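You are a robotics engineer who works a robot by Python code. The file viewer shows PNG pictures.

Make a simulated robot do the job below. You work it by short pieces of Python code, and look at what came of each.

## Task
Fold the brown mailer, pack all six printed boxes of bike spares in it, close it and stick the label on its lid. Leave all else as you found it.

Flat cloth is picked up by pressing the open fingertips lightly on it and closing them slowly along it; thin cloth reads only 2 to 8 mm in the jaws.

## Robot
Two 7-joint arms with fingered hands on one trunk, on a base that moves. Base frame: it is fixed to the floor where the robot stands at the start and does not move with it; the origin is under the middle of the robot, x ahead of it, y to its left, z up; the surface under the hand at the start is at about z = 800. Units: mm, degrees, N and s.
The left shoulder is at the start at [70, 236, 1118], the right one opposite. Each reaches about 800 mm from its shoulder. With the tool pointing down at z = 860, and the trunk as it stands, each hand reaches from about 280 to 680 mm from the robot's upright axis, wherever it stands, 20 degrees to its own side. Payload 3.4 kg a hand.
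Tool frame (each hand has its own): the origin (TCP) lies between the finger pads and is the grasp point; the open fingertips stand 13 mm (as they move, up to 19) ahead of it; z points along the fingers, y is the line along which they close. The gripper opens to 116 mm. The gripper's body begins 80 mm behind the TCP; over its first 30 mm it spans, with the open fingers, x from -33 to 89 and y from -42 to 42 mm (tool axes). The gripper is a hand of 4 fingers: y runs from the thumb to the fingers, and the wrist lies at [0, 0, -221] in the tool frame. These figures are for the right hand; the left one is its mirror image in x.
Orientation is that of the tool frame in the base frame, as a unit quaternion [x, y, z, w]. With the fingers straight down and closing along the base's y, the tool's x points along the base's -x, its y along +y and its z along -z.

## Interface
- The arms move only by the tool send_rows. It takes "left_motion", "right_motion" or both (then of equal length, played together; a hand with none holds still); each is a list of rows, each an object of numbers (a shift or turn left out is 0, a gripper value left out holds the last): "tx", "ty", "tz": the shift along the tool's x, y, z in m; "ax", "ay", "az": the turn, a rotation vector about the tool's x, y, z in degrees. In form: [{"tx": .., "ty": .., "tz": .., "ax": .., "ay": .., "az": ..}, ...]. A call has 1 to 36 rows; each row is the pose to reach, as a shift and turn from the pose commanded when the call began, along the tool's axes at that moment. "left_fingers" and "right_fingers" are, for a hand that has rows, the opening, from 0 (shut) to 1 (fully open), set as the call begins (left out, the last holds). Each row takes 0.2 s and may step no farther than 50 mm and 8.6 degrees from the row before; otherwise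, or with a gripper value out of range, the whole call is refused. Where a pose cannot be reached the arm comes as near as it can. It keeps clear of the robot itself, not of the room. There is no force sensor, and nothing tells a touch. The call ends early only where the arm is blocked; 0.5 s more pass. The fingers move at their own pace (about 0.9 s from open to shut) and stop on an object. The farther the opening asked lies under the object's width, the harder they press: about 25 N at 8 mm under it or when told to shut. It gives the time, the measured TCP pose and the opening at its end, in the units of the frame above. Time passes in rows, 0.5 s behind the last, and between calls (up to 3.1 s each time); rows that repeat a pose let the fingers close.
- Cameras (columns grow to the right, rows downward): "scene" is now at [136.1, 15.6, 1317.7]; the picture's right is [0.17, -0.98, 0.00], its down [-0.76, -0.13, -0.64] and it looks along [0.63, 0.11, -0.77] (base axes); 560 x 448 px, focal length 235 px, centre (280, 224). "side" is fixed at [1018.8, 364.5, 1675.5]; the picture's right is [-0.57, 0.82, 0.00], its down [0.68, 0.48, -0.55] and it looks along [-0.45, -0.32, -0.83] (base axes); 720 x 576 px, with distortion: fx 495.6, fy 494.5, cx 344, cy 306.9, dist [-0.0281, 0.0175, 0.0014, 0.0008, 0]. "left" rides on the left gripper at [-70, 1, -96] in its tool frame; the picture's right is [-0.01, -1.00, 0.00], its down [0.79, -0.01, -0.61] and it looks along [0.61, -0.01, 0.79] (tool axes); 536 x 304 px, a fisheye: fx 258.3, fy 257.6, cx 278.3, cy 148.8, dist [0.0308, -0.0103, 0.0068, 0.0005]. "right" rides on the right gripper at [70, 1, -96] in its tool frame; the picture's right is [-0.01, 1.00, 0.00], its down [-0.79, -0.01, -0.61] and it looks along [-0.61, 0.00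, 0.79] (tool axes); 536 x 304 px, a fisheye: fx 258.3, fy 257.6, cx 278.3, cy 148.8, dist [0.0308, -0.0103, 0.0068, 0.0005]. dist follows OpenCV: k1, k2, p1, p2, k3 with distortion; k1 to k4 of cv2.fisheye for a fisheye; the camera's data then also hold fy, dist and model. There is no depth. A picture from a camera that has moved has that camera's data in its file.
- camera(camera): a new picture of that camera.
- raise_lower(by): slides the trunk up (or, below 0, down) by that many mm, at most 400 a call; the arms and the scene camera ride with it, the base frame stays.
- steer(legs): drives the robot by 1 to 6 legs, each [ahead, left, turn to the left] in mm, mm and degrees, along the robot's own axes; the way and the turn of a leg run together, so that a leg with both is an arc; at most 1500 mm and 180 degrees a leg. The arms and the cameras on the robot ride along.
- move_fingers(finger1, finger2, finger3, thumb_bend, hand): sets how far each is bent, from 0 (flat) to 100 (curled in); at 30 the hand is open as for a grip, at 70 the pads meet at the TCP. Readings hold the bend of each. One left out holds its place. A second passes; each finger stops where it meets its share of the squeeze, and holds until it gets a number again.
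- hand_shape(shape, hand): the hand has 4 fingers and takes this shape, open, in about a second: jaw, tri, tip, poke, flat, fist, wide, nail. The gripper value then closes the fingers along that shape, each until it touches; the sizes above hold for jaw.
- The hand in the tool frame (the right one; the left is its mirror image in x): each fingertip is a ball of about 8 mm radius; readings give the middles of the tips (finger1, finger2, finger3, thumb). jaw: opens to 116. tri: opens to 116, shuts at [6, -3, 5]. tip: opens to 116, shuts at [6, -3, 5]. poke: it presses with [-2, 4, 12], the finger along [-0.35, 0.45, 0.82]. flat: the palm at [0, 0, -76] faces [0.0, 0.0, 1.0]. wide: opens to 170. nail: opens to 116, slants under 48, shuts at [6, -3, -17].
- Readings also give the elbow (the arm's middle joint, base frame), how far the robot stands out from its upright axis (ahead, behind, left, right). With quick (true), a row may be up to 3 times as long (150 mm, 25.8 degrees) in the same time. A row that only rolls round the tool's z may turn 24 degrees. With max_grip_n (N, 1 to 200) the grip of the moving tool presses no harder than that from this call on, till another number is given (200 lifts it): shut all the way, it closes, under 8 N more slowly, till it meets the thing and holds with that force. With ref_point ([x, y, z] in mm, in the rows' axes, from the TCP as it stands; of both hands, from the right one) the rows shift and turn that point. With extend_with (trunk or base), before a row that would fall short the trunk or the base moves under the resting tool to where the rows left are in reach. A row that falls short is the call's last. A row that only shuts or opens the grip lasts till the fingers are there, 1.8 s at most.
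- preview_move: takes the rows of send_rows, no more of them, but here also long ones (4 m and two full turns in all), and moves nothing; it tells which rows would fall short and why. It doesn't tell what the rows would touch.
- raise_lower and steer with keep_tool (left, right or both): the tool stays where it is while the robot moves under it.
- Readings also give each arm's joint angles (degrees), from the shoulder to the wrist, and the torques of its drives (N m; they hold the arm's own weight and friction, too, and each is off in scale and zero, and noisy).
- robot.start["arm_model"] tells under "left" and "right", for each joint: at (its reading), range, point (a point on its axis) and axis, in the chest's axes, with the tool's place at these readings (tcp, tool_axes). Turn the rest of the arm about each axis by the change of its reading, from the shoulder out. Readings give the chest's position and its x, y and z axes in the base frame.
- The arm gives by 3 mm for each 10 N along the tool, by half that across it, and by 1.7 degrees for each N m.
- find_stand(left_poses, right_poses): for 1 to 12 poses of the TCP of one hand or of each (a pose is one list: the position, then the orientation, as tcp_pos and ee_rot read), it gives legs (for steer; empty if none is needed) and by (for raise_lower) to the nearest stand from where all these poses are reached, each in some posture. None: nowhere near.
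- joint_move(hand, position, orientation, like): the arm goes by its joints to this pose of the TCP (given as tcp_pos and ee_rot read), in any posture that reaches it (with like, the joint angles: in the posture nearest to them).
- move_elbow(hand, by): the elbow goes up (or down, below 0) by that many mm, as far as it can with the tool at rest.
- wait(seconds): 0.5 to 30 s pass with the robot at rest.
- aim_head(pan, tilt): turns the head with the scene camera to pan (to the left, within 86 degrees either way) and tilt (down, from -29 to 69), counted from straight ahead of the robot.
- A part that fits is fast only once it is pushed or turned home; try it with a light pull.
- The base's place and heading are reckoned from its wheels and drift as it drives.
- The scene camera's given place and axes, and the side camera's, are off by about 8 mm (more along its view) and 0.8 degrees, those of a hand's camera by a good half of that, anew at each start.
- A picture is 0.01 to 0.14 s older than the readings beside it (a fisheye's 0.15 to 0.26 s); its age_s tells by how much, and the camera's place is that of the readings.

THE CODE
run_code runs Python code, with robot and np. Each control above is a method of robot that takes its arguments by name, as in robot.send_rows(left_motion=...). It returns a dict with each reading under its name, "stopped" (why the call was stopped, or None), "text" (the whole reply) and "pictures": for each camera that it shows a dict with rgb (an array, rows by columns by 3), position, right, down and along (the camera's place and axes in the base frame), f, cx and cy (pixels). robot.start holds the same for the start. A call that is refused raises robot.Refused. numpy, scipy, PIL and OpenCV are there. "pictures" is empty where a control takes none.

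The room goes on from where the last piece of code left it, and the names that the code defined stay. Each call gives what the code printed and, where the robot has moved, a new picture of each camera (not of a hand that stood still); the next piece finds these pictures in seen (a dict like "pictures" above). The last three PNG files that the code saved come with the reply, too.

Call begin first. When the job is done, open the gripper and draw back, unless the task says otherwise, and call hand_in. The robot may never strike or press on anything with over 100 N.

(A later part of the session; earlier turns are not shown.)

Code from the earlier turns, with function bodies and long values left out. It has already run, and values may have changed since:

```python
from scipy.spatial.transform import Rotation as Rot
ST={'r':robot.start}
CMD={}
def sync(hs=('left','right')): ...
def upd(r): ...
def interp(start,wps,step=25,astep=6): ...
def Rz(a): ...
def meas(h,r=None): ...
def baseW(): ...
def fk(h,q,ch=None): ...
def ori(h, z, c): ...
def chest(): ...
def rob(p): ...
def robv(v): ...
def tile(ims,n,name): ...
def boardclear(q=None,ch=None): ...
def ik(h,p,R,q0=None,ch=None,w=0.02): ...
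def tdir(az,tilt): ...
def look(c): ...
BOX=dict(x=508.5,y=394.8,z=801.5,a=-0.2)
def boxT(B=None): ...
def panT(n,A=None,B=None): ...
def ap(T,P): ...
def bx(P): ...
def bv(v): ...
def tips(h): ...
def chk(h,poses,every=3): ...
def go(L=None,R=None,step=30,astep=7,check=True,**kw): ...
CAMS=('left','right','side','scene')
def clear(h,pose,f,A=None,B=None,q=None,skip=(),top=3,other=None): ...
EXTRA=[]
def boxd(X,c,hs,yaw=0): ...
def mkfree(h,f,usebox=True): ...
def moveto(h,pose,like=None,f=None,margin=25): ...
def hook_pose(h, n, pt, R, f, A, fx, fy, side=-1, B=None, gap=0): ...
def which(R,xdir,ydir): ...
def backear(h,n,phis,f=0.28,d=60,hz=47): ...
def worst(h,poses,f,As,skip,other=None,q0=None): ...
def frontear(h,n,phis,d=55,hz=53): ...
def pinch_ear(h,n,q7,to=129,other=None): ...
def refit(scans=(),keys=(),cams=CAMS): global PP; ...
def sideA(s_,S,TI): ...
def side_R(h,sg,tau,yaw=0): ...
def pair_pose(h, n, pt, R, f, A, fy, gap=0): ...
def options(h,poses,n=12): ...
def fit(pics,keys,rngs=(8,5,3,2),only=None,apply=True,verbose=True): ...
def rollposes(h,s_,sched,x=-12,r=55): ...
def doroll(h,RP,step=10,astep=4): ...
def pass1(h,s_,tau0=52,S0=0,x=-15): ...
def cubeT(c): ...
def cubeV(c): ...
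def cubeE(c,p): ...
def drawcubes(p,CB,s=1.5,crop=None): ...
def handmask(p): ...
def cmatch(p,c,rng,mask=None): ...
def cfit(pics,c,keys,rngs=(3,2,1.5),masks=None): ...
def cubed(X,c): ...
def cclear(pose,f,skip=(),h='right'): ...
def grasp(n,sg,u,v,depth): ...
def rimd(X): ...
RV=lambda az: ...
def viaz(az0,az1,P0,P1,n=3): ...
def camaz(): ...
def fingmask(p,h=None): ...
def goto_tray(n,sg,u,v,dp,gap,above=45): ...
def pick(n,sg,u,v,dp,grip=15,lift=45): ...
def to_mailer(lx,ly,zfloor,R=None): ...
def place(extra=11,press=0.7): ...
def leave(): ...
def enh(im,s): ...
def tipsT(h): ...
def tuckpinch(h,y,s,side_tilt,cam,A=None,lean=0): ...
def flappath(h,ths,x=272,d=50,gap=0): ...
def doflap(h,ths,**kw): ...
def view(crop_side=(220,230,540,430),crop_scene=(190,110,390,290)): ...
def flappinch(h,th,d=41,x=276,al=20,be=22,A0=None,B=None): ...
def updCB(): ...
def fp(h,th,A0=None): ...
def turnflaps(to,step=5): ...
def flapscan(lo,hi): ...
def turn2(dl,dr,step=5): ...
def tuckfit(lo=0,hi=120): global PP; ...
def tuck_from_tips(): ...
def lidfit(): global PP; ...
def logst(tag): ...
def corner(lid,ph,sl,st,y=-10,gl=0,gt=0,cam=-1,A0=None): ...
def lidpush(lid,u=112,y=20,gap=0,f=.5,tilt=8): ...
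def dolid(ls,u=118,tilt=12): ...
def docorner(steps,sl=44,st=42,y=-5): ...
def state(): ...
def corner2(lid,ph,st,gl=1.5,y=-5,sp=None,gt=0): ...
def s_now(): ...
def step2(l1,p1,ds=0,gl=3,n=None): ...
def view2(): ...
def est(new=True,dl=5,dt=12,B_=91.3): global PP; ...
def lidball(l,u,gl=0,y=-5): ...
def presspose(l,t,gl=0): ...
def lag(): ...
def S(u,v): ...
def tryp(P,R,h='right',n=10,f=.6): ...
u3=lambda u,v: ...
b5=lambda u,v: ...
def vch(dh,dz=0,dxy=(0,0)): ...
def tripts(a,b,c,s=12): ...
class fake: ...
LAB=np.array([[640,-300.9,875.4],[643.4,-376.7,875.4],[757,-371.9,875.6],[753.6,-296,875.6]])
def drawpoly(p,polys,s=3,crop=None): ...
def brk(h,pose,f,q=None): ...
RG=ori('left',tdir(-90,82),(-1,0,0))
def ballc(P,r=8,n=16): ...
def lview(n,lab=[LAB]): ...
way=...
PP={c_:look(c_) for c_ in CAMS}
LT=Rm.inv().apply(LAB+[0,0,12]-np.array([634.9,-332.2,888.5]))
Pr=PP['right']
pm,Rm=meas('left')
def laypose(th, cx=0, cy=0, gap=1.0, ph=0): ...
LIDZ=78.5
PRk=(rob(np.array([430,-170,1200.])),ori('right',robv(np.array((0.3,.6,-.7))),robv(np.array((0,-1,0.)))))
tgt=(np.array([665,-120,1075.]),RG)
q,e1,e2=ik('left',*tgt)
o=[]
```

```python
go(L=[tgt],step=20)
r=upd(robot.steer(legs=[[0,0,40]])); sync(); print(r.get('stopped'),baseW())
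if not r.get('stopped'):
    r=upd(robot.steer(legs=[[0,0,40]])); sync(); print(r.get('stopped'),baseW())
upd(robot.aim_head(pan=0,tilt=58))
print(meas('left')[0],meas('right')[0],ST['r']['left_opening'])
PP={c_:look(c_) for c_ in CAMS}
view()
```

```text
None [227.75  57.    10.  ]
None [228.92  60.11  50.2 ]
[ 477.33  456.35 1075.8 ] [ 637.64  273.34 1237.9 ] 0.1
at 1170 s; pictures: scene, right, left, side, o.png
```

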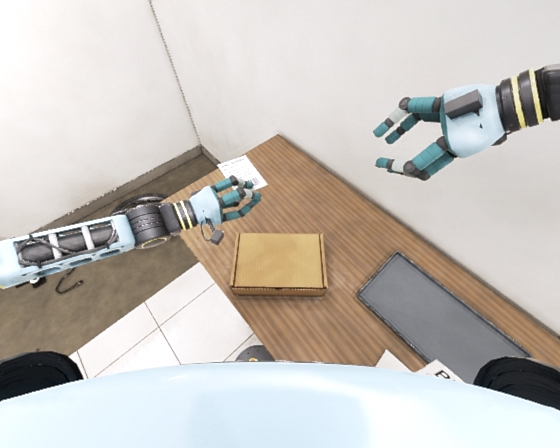

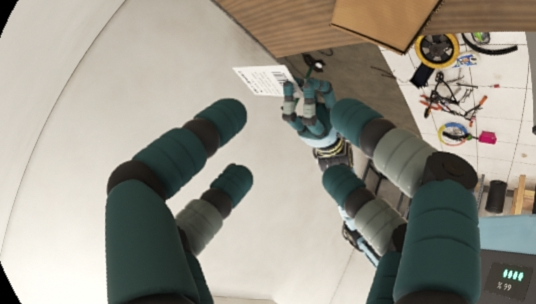

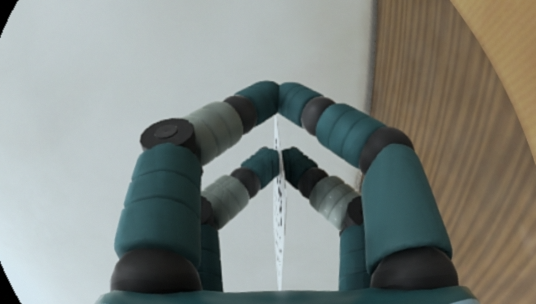

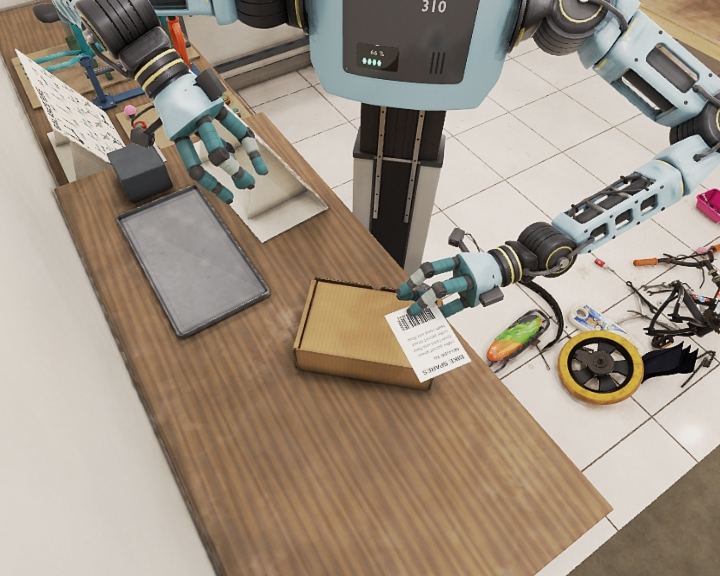

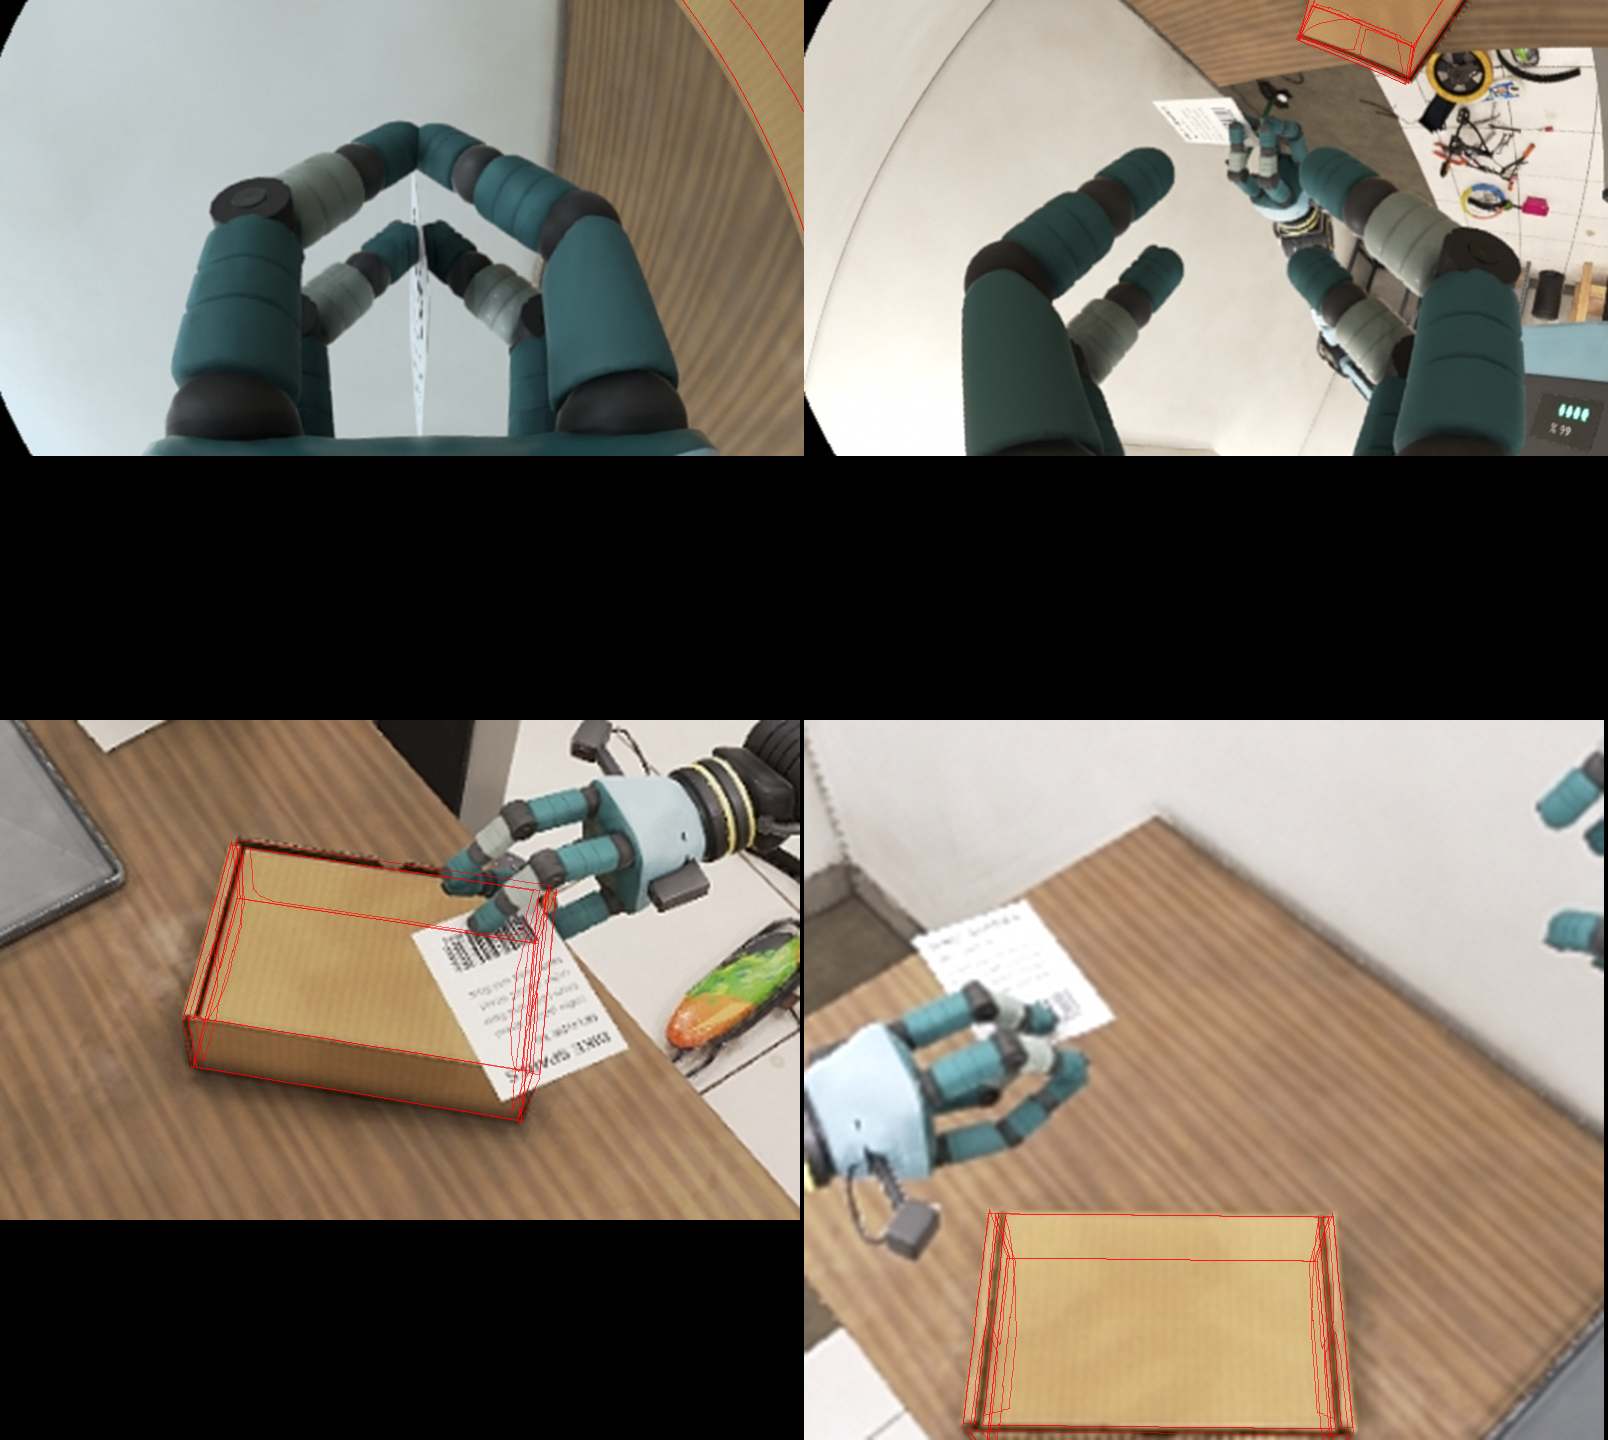

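```python
EXTRA[:]=[]
# label corners in the left tool frame: near-held, far-held, far-top, near-top
LT=np.array([[5.1,-2.5,-30.8],[8.5,2.6,44.8],[122.1,2.4,40.1],[118.7,-2.7,-35.6]])
def labframe(LT):
    a=(LT[2]+LT[3]-LT[0]-LT[1]); a/=np.linalg.norm(a); b=(LT[1]+LT[2]-LT[0]-LT[3]); b-=a*(a@b); b/=np.linalg.norm(b)
    return (LT[2]+LT[3])/2,np.c_[a,b,np.cross(a,b)]
def lay(th,gap,cx=0,cy=0):
    E,a,b=laypose(th,cx,cy,gap); Et,M=labframe(LT); R=Rot.from_matrix(np.c_[bv(a),bv(b),np.cross(bv(a),bv(b))]@M.T)
    return bx(E)-R.apply(Et),R
Pob=(bx([15,-125,135.]),ori('right',bv(tdir(90,42)),bv([0,-1,0])))
q,e1,e2=ik('right',*Pob,[70,20,-90,110,60,-80,-85]); print(q.round(0),e1,mkfree('right',1)(q),boardclear(q),fk('right',q)[2][[3,5]].round(0))
qL,e1,e2=ik('left',*lay(33,35),[43,43,-101,85,10,49,62]); print(qL.round(0),e1,mkfree('left',0)(qL))
print(clear('left',lay(33,1),0,q=None,top=4),clear('left',lay(33,1),.2,top=4))
print(chk('left',interp(CMD['left'],[lay(33,110),lay(33,35)],25,7)))
```

```text
[  43.   60.  -72.  105.  100.  -48. -154.] 0.011135104610568715 32.127511792766654 137.39261280450447 [[ 700.  -94. 1199.]
 [ 695.  194. 1101.]]
[  53.   48. -104.   93.    6.   47.   71.] 0.0018491420335126512 49.28504380901832
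[(15, 'lid', 'dist'), (22, 'IL', 'palm'), (22, 'TL', 'palm'), (23, 'flL', 'palm')] [(9, 'lid', 'dist'), (22, 'IL', 'palm'), (22, 'TL', 'palm'), (23, 'flL', 'palm')]
((np.float64(0.0063723724893198315), np.float64(0.007244595572085072)), 1000000000.0, array([  60.23,   46.16, -114.1 ,   93.08,   15.95,   48.44,   64.23]))
at 1170 s; pictures: none, as the robot has not moved
```

```python
moveto('right',Pob,like=q,f=1,margin=30)
go(L=[lay(33,110),lay(33,25)],step=15,astep=5); upd(robot.wait(seconds=.7))
print(ST['r']['left_joint angles'],ST['r']['left_opening'],(meas('left')[0]-CMD['left'][0]).round(1))
PP={c_:look(c_) for c_ in CAMS}
def labW(): pm,Rm=meas('left'); return Rm.apply(LT)+pm
LIDP=lambda: ap(panT('lid'),np.array([[160,-117.5,-1],[319,-117.5,-1],[319,117.5,-1],[160,117.5,-1]]))
def lv2(n,lab=None):
    lab=labW() if lab is None else lab
    tile([drawpoly(PP['right'],[lab,LIDP()],3,(130,20,430,260)),drawpoly(PP['left'],[lab,LIDP()],2.4,(150,0,525,304)),drawpoly(PP['side'],[lab,LIDP()],5,(280,250,460,394)),drawpoly(PP['scene'],[lab,LIDP()],7,(215,205,343,308))],2,n)
lv2('l9.png'); print(ap(np.linalg.inv(boxT()),labW()).round(1))
```

```text
[60.9, 44.8, -116.8, 91.7, 18.4, 49.2, 61.5] 0.1 [-0.   0.6 -0.8]
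[[-38.   38.3 164.8]
 [-37.9 -37.5 164.3]
 [ 57.4 -37.4 102.2]
 [ 57.3  38.6 102.7]]
at 1178 s; pictures: scene, right, left, side, l9.png
```

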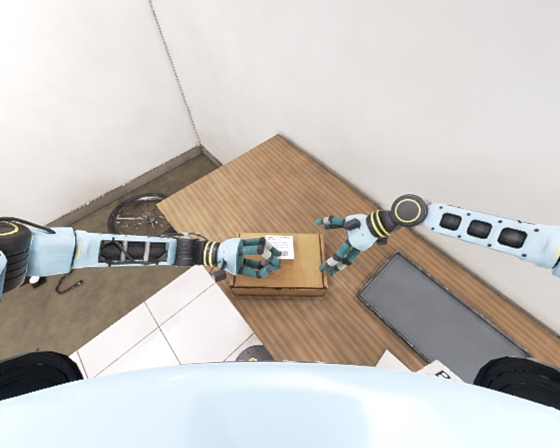

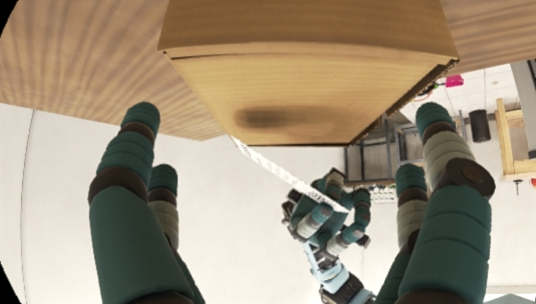

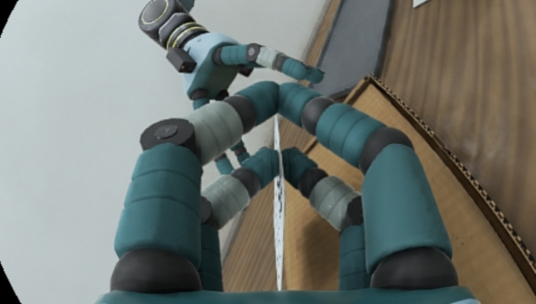

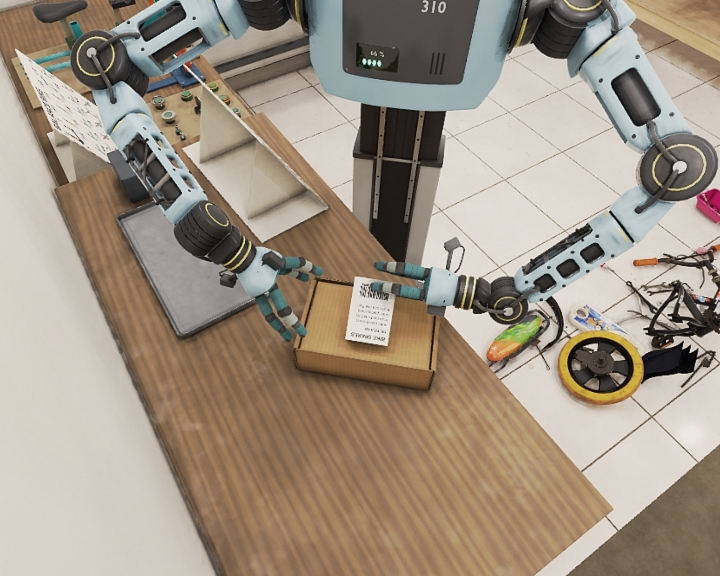

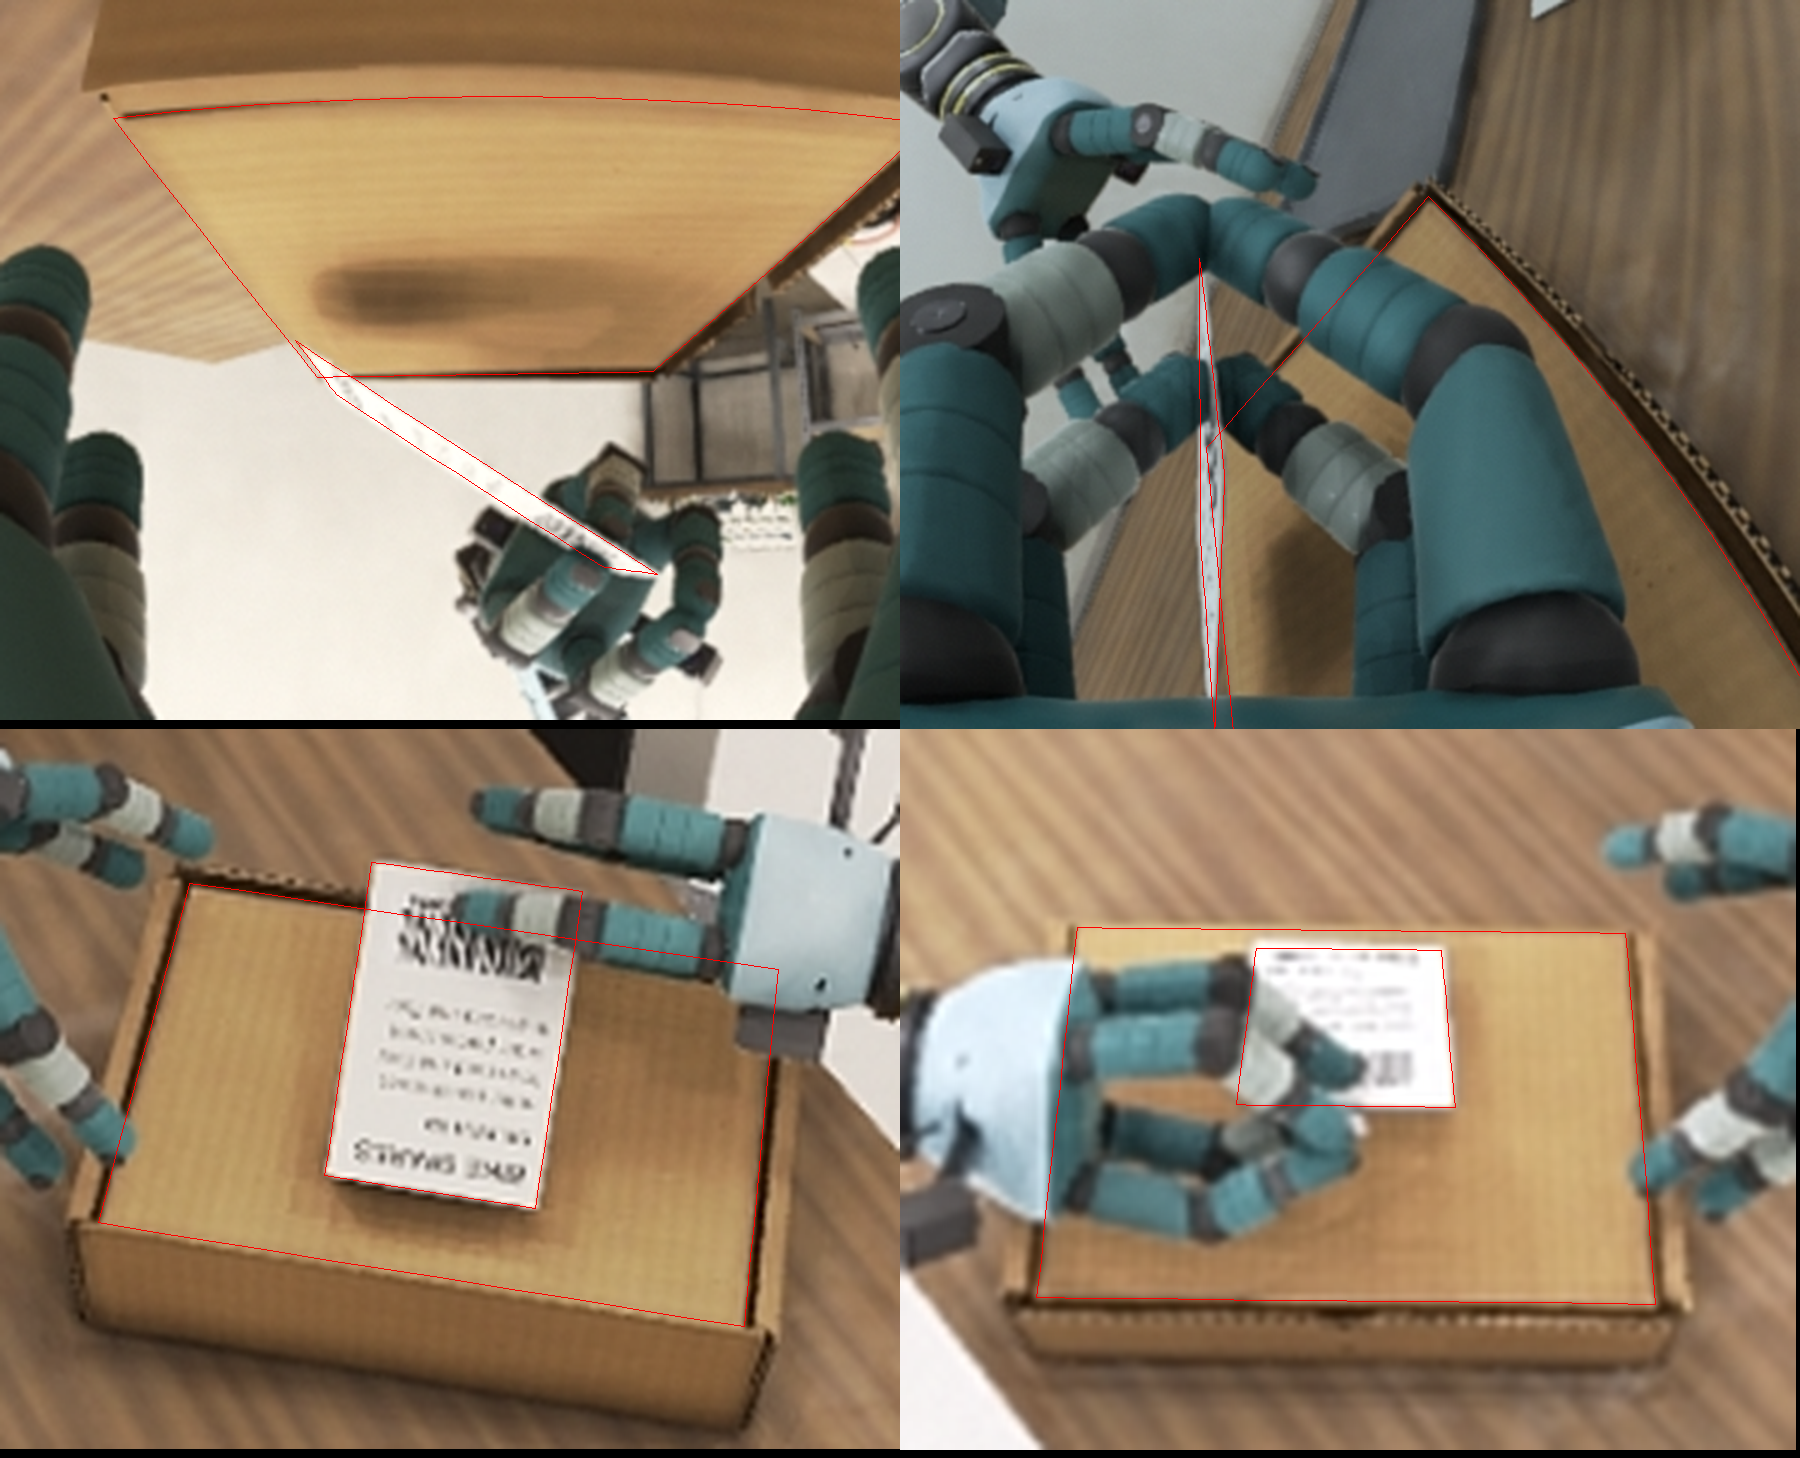

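```python
go(L=[lay(32,8),lay(32,2.5)],step=3); upd(robot.wait(seconds=.7))
PP={c_:look(c_) for c_ in CAMS}
print(ap(np.linalg.inv(boxT()),labW()).round(1),ap(np.linalg.inv(boxT()),tips('left')).round(1))
tile([drawpoly(PP['right'],[],7,(200,70,400,210)),drawpoly(PP['right'],[labW()],7,(200,70,400,210))],1,'l10.png')
```

```text
[[-38.9  38.5 140.1]
 [-38.8 -37.4 139.8]
 [ 57.4 -37.3  79.3]
 [ 57.3  38.6  79.6]] [[-56.1   4.1 159. ]
 [-25.    3.1 138.6]
 [-31.    4.  129.5]
 [-60.4   4.8 151.1]]
at 1181 s; pictures: scene, left, side, l10.png
```

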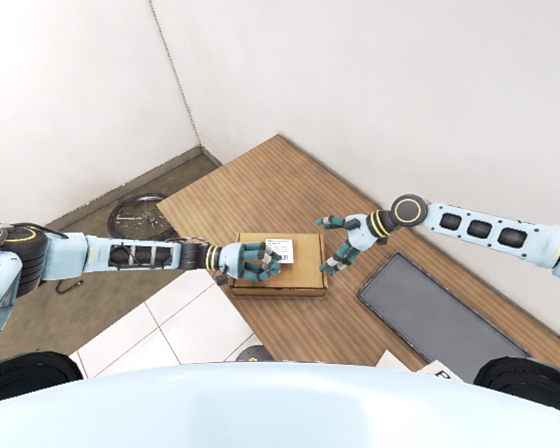

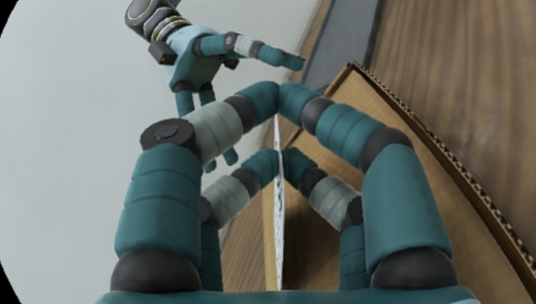

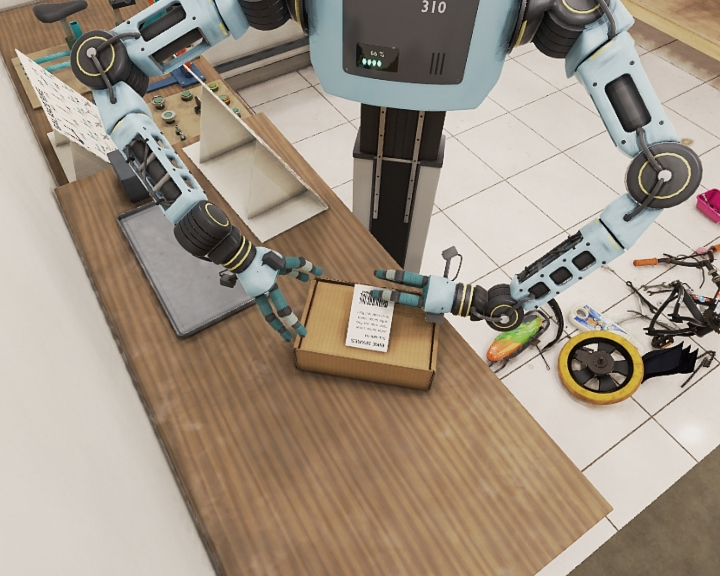

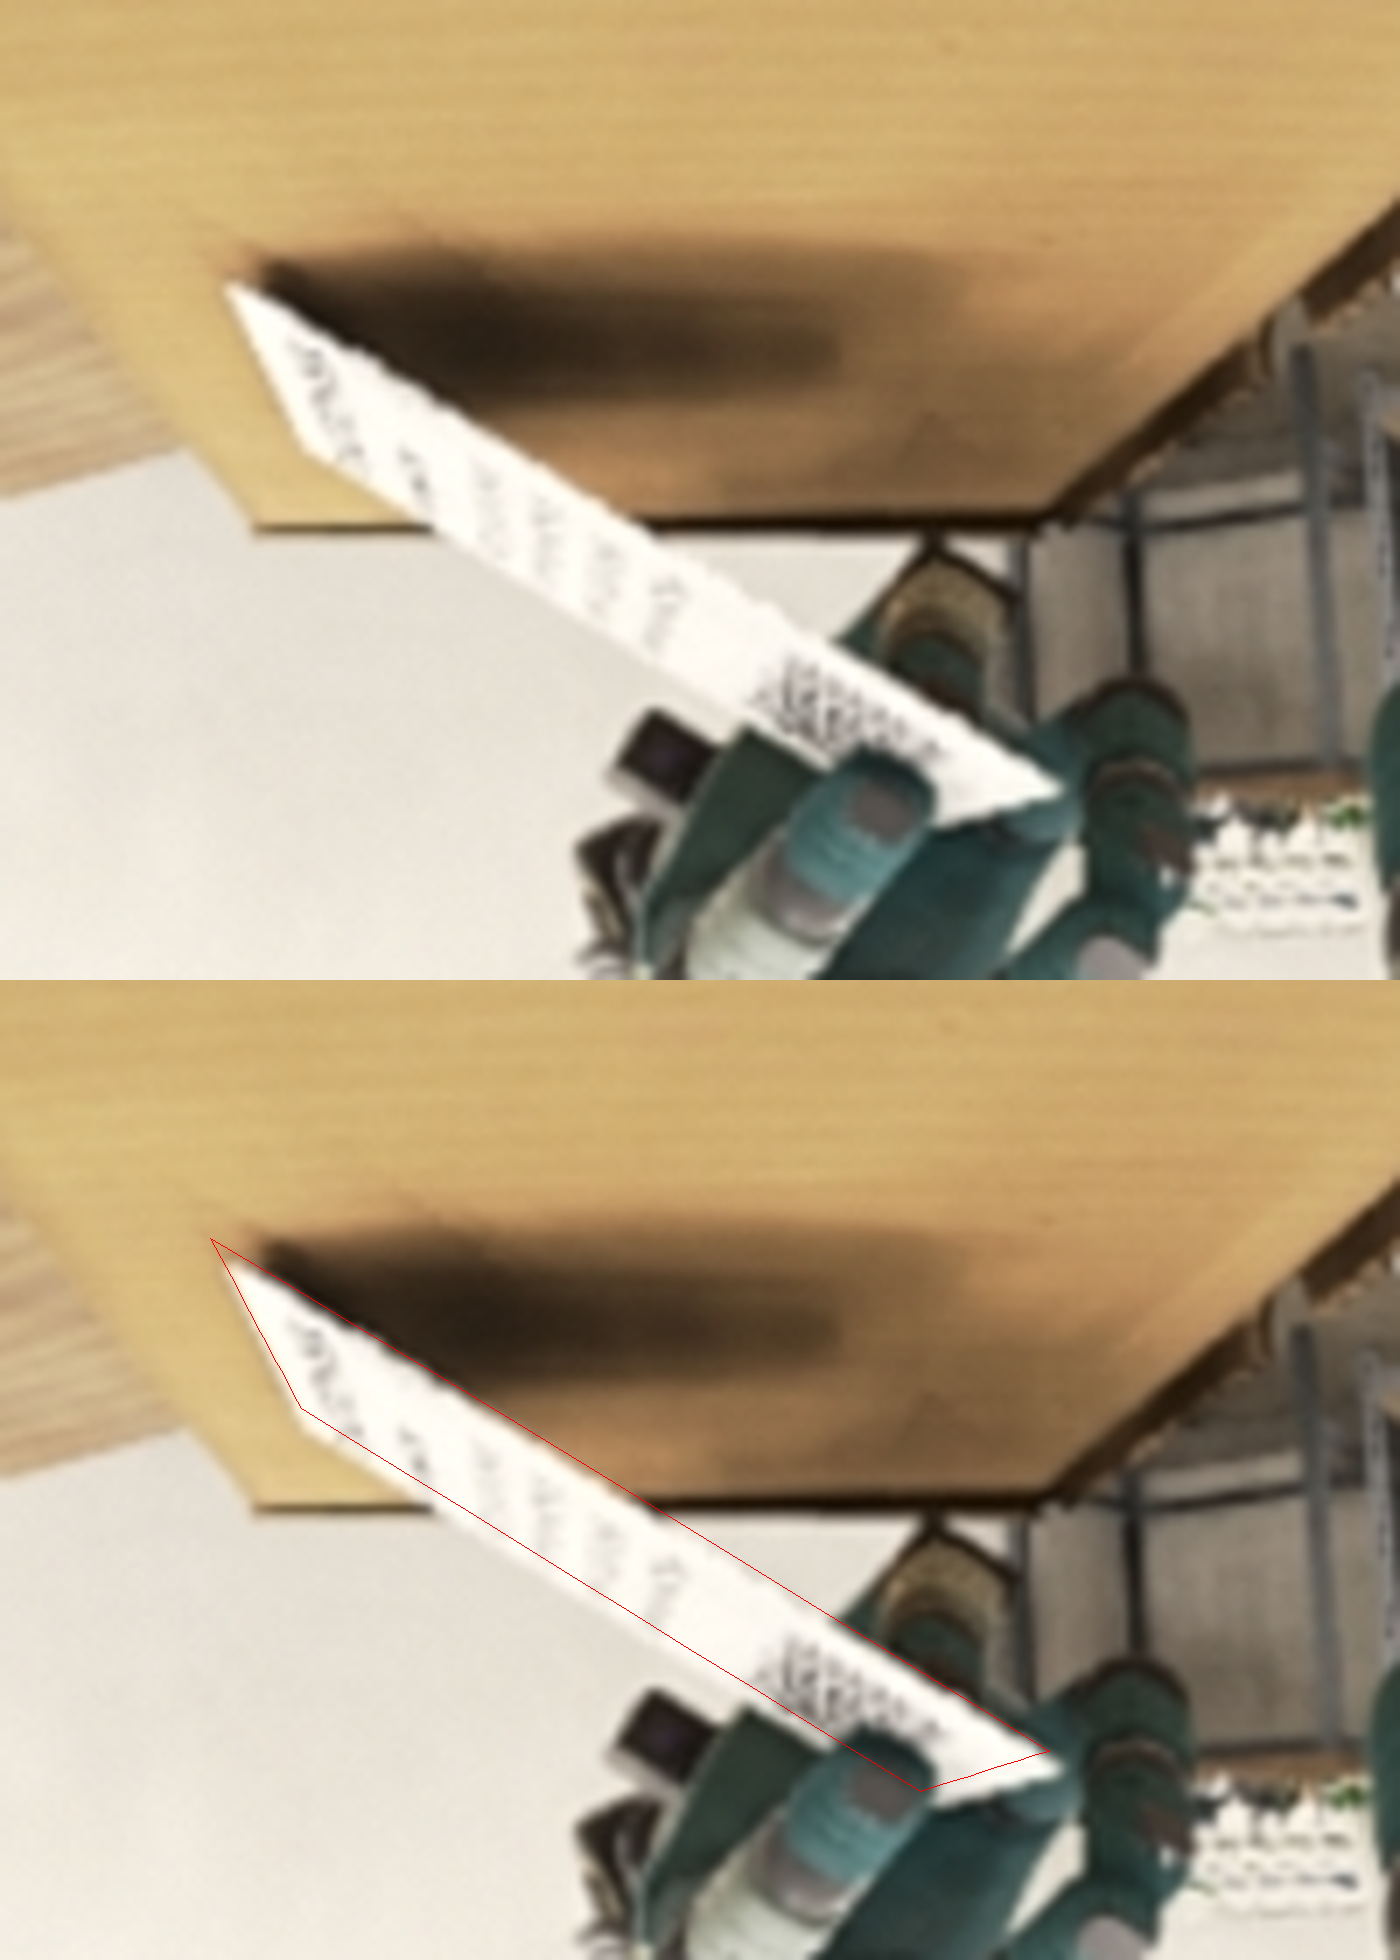

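```python
go(L=[lay(31.5,0.8)],step=2)
upd(robot.move_fingers(finger1=52,finger2=52,hand='left')); upd(robot.wait(seconds=1))
PP={c_:look(c_) for c_ in CAMS}
print(ST['r']['left_bend'],ST['r']['left_fingertips'],ap(np.linalg.inv(boxT()),tips('left')).round(1))
lv2('l11.png')
```

```text
[52.0, 52.0, 72.0, 70.0] [[-19.1, 32.6, 5.4], [19.2, 34.3, 4.6], [18.9, -4.9, 3.4], [-18.1, -4.4, 2.9]] [[-45.    0.9 180.1]
 [-11.5   0.  161.5]
 [-32.1   4.  128.4]
 [-63.2   6.  148.3]]
at 1184 s; pictures: scene, left, side, l11.png
```

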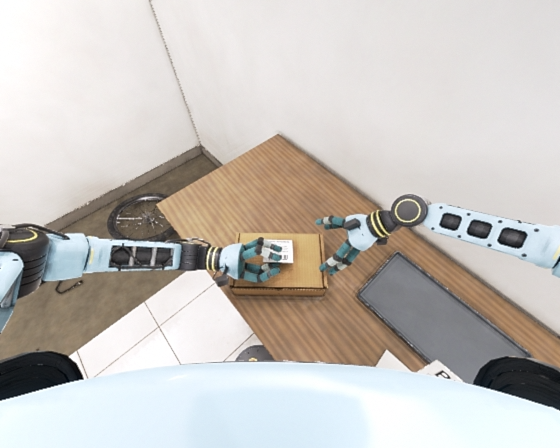

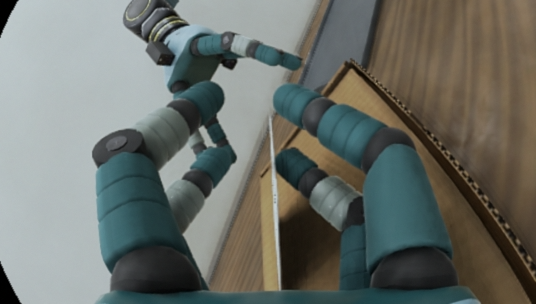

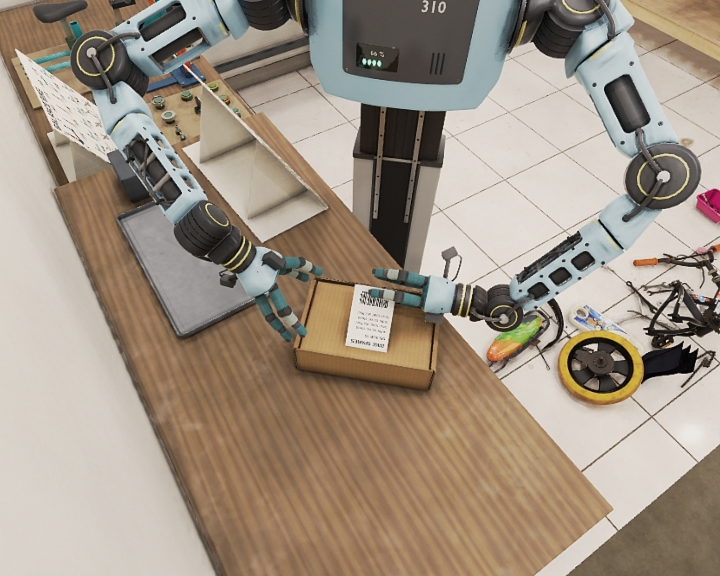

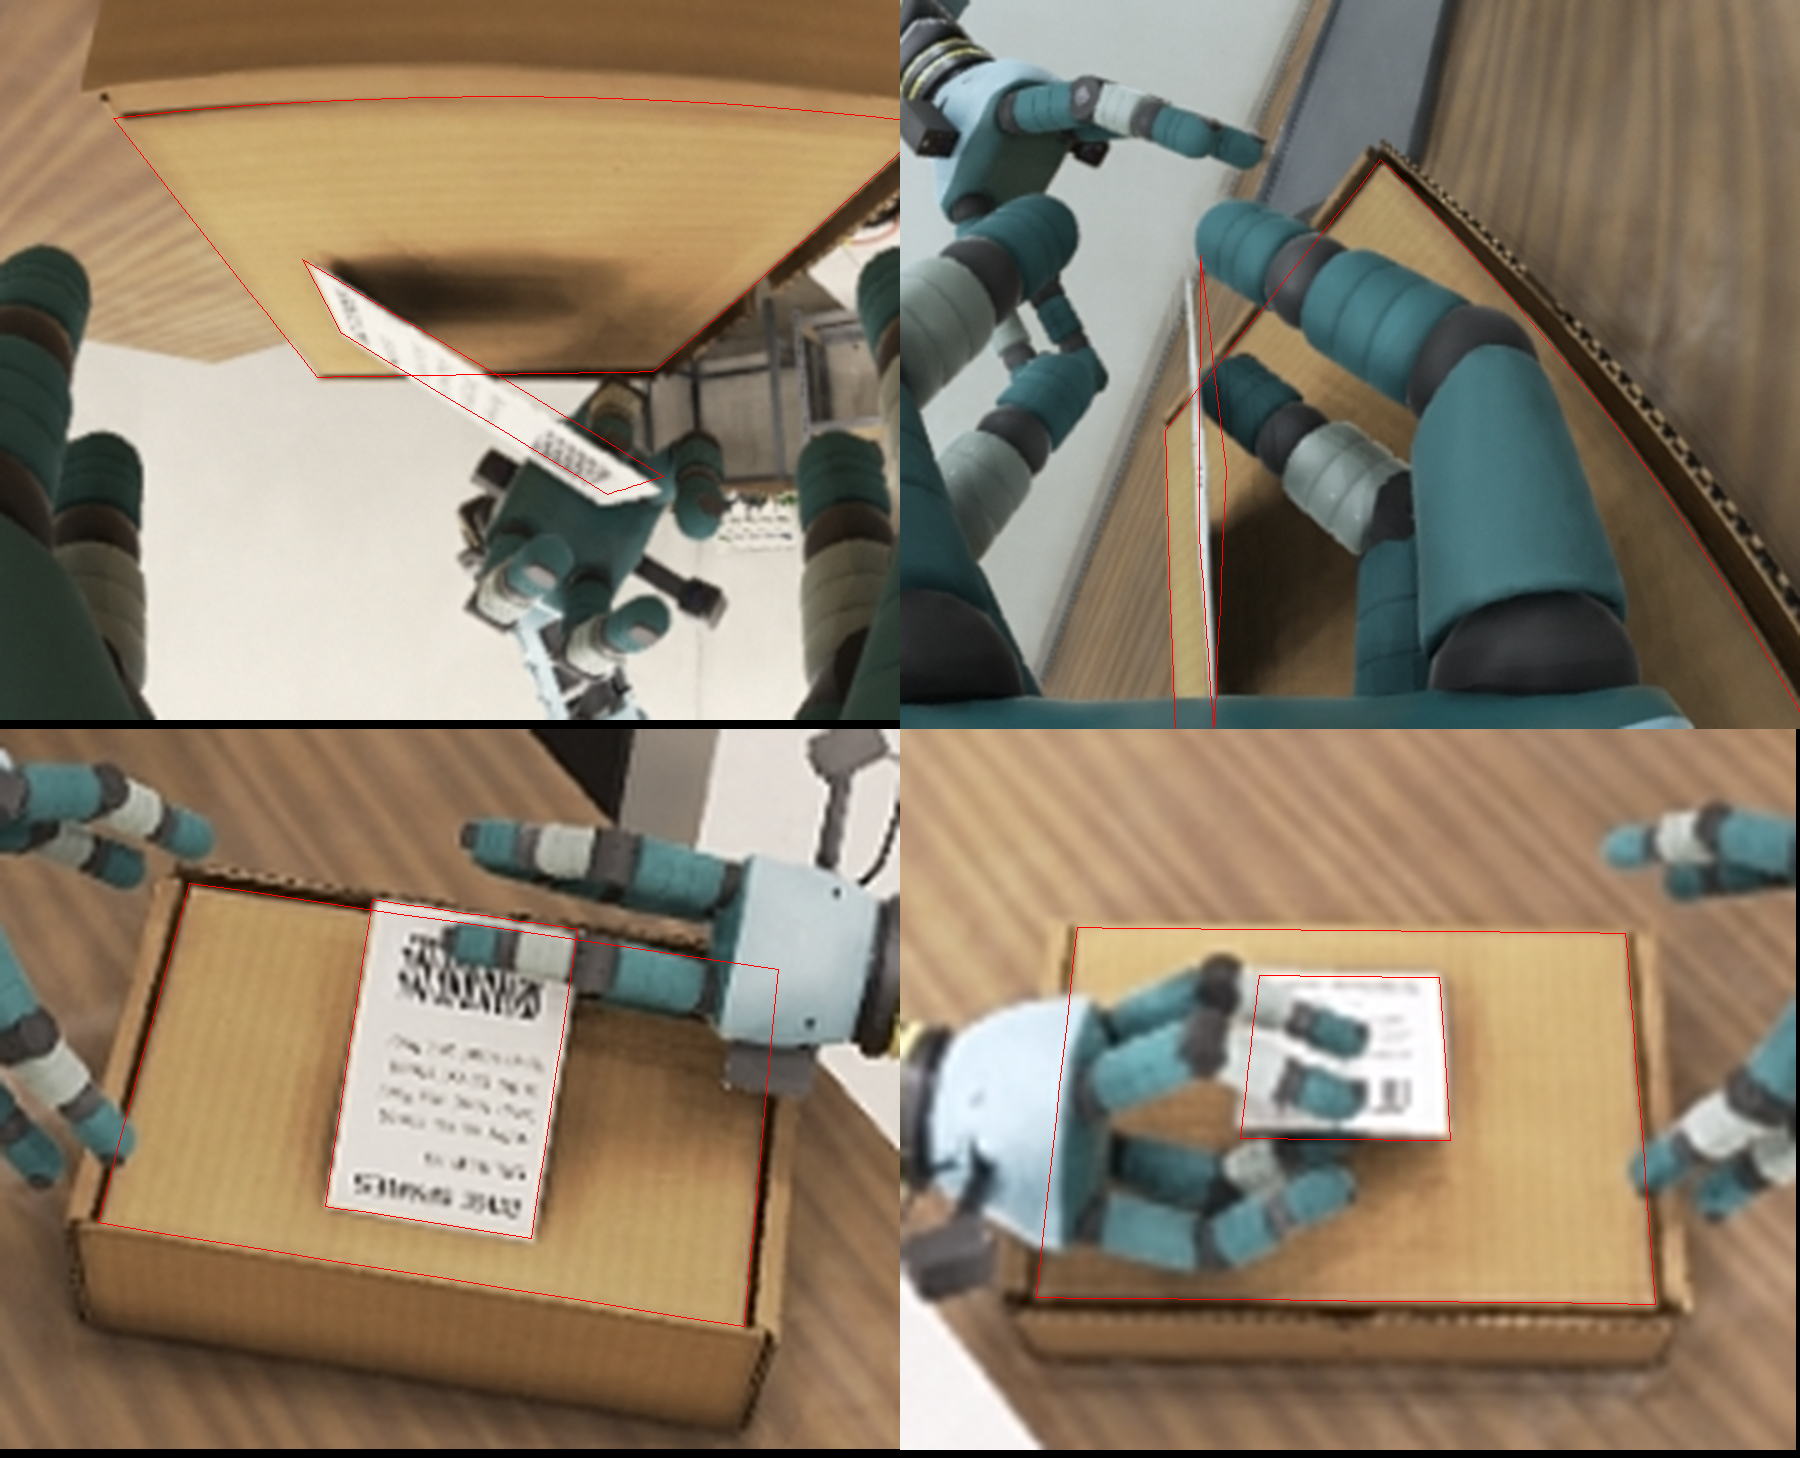

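```python
BA=np.array(ST['r']['left_fingertips'][2]); Ti=np.linalg.inv(boxT())
b0=ap(Ti,CMD['left'][0]+CMD['left'][1].apply(BA)); R00=CMD['left'][1]; E0=np.array([57,0,79.5]); 
r0=np.hypot(*(b0-E0)[[0,2]]); a0=np.degrees(np.arctan2(b0[2]-E0[2],E0[0]-b0[0])); print(b0,r0,a0)
def fpose(r,a,ph,roll=None):
    roll=(a0-a) if roll is None else roll
    Rr_=Rot.from_rotvec(bv([0,1,0])*np.radians(-roll)); ax_=Rr_.apply(bv([np.cos(np.radians(31.5)),0,-np.sin(np.radians(31.5))]))
    R=Rot.from_rotvec(ax_*np.radians(ph))*Rr_*R00
    b=bx([E0[0]-r*np.cos(np.radians(a)),b0[1]+8*np.radians(ph),E0[2]+r*np.sin(np.radians(a))])
    return b-R.apply(BA),R
print(Rz(-BOX['a']).apply(fpose(r0,a0-20,0)[1].apply([1,0,0])),Rz(-BOX['a']).apply(fpose(r0,a0-20,40)[1].apply([0,0,1])))
Q0=PP['right']
go(L=[fpose(r0+7,a0,0)],step=2); upd(robot.wait(seconds=.5))
PP={c_:look(c_) for c_ in CAMS}
LF=bx(np.array([[57,38,79.5],[57,-38,79.5],[-57,-38,78],[-57,38,78]]))
tile([drawpoly(Q0,[LF],6,(200,70,400,210)),drawpoly(PP['right'],[LF],6,(200,70,400,210))],1,'l12.png')
```

```text
[-31.96   3.42 128.29] 101.46384551413799 28.743181489895132
[ 0.98 -0.04 -0.2 ] [-0.18 -0.72 -0.67]
at 1186 s; pictures: scene, left, side, l12.png
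```

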